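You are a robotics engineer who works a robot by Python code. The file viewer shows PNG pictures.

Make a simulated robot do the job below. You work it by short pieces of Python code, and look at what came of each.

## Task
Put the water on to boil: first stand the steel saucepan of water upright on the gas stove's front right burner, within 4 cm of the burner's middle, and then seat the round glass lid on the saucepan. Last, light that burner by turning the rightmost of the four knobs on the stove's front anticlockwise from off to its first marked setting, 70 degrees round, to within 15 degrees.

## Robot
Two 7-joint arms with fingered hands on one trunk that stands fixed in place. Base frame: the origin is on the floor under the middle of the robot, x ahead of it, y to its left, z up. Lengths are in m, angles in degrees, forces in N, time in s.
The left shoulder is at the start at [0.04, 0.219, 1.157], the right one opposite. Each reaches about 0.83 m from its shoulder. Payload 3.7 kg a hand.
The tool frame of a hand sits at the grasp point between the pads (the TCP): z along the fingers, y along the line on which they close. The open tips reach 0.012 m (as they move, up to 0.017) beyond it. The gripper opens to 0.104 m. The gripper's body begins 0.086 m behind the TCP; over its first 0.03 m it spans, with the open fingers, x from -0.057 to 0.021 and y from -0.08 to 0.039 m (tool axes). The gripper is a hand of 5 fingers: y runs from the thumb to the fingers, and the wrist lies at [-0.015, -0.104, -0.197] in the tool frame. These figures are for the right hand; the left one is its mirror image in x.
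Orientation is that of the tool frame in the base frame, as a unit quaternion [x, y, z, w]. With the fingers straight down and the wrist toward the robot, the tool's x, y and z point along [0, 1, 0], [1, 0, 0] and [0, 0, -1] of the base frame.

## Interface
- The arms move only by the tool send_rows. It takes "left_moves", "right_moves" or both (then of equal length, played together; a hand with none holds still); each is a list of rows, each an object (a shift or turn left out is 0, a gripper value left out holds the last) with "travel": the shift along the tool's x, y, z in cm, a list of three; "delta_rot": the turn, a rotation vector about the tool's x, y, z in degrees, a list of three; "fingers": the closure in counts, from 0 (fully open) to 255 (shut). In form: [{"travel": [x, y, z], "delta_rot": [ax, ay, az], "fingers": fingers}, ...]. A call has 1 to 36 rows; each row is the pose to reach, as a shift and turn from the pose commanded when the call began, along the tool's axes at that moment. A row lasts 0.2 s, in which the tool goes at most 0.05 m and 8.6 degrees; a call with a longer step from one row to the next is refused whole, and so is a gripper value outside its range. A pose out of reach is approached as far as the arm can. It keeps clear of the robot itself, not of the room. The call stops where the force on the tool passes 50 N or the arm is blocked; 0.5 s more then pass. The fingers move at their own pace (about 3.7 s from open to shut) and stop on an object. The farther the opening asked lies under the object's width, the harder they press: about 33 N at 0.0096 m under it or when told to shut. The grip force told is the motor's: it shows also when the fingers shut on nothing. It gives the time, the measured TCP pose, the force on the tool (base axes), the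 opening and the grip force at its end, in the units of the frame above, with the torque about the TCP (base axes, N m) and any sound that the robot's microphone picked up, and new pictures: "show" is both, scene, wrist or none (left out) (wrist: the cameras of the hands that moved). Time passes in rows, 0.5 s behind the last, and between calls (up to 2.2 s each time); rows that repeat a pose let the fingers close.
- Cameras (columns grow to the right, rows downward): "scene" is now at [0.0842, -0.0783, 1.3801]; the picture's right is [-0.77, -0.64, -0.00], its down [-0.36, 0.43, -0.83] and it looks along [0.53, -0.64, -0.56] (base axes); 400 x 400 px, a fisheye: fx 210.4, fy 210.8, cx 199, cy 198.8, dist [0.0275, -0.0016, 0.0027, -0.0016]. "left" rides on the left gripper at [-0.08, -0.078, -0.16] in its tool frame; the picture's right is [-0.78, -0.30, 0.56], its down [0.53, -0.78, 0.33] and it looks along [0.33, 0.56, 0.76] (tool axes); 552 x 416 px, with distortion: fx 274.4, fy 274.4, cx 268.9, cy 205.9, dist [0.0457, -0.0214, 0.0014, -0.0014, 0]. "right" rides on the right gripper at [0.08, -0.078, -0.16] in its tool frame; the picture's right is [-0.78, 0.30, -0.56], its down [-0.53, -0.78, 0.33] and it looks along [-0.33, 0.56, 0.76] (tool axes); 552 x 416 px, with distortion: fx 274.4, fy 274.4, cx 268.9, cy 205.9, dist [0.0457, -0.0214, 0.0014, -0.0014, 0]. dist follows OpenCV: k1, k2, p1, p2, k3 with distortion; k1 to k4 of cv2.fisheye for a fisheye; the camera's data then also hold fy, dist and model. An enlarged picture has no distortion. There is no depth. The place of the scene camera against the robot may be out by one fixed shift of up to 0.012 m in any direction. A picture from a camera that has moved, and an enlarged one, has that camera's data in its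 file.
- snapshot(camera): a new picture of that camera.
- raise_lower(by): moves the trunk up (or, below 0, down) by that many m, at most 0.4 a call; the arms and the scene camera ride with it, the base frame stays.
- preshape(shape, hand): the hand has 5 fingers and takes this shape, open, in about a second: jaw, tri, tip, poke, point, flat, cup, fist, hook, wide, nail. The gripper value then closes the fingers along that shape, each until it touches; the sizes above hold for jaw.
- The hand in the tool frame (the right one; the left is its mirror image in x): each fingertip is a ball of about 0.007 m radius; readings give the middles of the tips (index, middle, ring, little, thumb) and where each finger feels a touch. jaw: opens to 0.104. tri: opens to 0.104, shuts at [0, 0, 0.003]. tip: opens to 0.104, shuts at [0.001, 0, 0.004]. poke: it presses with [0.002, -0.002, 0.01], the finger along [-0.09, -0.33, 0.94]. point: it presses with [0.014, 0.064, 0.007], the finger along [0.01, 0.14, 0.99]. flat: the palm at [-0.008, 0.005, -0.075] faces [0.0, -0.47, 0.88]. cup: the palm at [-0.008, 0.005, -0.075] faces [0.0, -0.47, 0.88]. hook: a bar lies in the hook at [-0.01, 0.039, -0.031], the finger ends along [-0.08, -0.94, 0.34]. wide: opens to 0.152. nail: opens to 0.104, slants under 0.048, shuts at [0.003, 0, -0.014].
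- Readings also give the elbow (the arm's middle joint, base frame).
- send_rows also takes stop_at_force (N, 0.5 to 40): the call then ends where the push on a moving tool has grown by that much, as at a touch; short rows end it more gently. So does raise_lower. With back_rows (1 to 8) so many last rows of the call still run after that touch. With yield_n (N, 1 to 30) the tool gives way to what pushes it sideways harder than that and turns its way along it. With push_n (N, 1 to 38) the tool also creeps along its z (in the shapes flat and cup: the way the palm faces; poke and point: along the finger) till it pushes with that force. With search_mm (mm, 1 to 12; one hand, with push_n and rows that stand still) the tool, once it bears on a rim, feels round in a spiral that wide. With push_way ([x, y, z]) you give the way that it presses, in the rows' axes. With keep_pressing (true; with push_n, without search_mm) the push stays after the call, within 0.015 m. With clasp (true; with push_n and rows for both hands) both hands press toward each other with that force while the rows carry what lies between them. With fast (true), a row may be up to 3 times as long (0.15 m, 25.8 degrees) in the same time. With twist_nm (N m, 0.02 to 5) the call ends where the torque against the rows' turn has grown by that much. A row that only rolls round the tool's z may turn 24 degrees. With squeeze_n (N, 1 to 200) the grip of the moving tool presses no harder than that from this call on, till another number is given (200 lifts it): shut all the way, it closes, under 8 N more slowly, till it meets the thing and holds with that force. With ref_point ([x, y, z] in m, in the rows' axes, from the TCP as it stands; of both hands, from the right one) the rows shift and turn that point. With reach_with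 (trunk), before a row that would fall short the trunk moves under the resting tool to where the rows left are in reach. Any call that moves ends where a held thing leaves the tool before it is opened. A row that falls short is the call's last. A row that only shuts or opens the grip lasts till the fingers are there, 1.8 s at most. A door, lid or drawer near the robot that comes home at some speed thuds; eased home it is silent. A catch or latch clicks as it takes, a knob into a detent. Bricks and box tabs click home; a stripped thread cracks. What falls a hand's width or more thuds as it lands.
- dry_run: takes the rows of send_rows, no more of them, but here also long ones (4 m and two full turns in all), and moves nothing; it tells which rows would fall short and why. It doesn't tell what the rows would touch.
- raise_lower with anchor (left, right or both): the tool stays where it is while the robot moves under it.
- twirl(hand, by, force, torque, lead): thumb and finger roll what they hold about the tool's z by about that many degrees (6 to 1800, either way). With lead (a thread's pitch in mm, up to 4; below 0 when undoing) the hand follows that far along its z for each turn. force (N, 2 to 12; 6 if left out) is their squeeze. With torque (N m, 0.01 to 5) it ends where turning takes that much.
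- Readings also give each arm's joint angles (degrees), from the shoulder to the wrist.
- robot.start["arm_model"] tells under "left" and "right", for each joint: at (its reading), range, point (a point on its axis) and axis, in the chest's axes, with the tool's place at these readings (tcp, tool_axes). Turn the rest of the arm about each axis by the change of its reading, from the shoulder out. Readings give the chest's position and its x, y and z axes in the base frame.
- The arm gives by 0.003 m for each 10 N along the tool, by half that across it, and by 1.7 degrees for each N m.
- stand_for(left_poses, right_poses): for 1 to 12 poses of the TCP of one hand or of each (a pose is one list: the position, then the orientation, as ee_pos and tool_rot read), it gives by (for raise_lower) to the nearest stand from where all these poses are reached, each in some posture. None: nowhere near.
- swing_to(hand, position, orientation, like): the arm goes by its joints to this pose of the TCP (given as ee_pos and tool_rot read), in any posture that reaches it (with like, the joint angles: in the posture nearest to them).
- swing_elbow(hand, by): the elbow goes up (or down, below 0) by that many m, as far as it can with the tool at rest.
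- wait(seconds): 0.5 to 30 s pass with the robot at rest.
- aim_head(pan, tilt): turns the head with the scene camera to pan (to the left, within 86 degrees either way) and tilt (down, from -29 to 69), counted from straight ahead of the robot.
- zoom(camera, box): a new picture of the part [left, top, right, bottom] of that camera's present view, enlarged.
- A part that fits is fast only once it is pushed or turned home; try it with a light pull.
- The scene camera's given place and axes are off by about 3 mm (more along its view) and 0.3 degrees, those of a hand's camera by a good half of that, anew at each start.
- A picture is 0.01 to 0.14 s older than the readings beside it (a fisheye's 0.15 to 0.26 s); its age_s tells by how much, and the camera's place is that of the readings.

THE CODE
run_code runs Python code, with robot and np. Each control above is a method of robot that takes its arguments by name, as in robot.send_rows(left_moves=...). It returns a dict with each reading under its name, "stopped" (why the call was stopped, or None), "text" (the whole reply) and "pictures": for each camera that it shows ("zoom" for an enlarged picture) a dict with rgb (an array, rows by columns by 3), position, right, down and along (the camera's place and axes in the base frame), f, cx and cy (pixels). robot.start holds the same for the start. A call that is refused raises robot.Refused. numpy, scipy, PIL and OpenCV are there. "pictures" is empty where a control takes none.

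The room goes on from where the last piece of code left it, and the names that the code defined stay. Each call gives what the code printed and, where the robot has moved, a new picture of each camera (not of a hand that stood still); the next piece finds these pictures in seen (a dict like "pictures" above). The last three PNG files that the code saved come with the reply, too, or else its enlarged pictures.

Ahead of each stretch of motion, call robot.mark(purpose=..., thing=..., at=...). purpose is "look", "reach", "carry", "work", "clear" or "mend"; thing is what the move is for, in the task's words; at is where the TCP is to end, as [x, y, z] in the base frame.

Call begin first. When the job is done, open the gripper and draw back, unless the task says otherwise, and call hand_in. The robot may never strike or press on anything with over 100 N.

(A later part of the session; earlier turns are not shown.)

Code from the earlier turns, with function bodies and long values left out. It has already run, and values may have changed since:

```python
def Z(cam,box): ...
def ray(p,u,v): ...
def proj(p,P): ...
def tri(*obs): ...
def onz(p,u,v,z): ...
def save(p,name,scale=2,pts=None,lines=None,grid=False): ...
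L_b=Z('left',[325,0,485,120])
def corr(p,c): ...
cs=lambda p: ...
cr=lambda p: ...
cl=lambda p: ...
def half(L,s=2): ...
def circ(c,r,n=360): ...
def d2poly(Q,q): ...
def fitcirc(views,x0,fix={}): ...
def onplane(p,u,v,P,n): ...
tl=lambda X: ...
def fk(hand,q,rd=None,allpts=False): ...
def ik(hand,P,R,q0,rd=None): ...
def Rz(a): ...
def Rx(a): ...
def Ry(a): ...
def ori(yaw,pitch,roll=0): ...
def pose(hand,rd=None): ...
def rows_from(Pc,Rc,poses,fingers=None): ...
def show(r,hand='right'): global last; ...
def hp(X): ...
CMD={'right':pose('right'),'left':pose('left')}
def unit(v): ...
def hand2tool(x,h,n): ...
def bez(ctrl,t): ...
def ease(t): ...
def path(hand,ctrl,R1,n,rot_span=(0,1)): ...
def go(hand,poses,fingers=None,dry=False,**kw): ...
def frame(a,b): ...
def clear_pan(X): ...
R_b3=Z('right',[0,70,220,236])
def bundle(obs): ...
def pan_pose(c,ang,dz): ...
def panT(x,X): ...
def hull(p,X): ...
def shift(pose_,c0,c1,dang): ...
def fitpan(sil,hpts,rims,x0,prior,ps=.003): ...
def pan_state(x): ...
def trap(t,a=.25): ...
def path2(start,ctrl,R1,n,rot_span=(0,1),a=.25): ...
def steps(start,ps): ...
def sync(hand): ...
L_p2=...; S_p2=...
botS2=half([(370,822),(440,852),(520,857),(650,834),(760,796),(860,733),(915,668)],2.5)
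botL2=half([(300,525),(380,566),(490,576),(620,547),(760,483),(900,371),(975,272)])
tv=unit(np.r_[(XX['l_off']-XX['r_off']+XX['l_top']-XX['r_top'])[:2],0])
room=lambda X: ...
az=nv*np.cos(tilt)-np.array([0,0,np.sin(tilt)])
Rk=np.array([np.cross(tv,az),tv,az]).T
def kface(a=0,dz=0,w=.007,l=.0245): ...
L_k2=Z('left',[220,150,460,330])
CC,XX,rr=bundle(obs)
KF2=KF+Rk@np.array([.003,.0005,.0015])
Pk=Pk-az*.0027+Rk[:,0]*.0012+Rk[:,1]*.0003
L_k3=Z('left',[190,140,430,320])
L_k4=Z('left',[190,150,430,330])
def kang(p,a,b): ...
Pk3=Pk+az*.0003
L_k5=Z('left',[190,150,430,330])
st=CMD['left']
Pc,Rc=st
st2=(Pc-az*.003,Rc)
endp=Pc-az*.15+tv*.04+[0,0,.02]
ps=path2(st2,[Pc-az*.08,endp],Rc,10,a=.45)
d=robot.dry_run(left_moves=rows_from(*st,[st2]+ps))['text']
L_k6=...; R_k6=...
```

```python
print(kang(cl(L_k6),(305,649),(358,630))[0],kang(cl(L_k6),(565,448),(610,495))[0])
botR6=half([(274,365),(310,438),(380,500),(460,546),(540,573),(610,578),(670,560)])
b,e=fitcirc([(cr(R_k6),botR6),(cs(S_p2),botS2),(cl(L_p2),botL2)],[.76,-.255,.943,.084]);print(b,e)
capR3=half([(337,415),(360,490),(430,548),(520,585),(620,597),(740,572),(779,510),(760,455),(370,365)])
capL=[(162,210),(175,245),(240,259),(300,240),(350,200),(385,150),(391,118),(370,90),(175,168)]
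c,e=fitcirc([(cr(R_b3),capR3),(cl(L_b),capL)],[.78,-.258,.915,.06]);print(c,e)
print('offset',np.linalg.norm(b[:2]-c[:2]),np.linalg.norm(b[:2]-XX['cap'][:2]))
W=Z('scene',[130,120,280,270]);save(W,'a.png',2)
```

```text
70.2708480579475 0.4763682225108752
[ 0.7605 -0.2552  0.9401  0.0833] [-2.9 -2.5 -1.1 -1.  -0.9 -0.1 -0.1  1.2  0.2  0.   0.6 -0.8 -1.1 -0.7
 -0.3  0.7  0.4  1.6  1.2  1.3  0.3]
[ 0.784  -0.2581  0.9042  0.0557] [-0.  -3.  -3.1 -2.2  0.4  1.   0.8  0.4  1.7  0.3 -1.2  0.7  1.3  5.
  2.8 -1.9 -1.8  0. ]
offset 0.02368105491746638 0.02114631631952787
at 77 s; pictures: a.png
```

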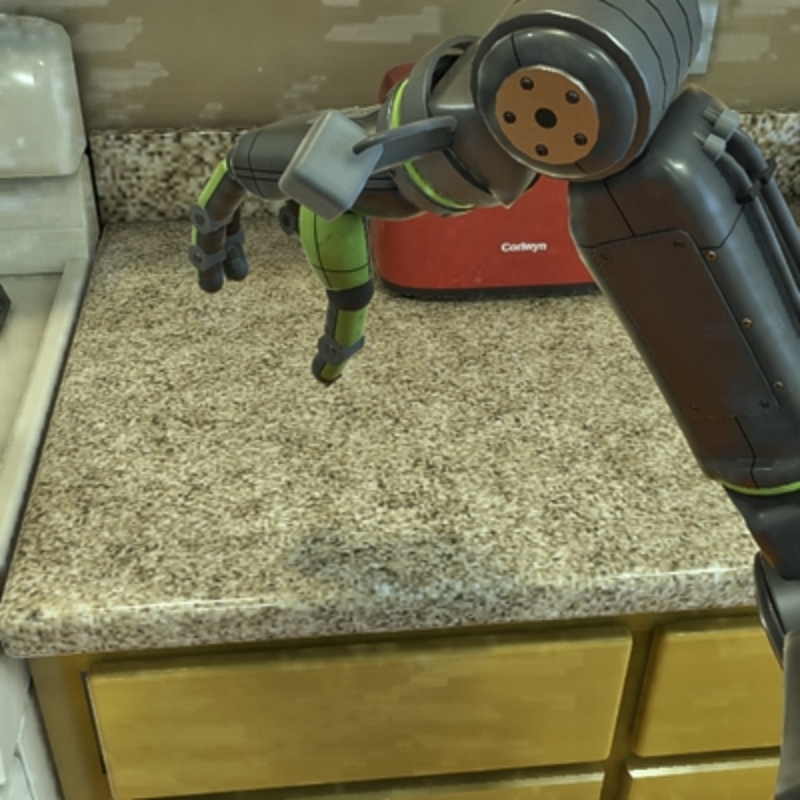

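Request:
hand_in()

```text
Handed in.
```

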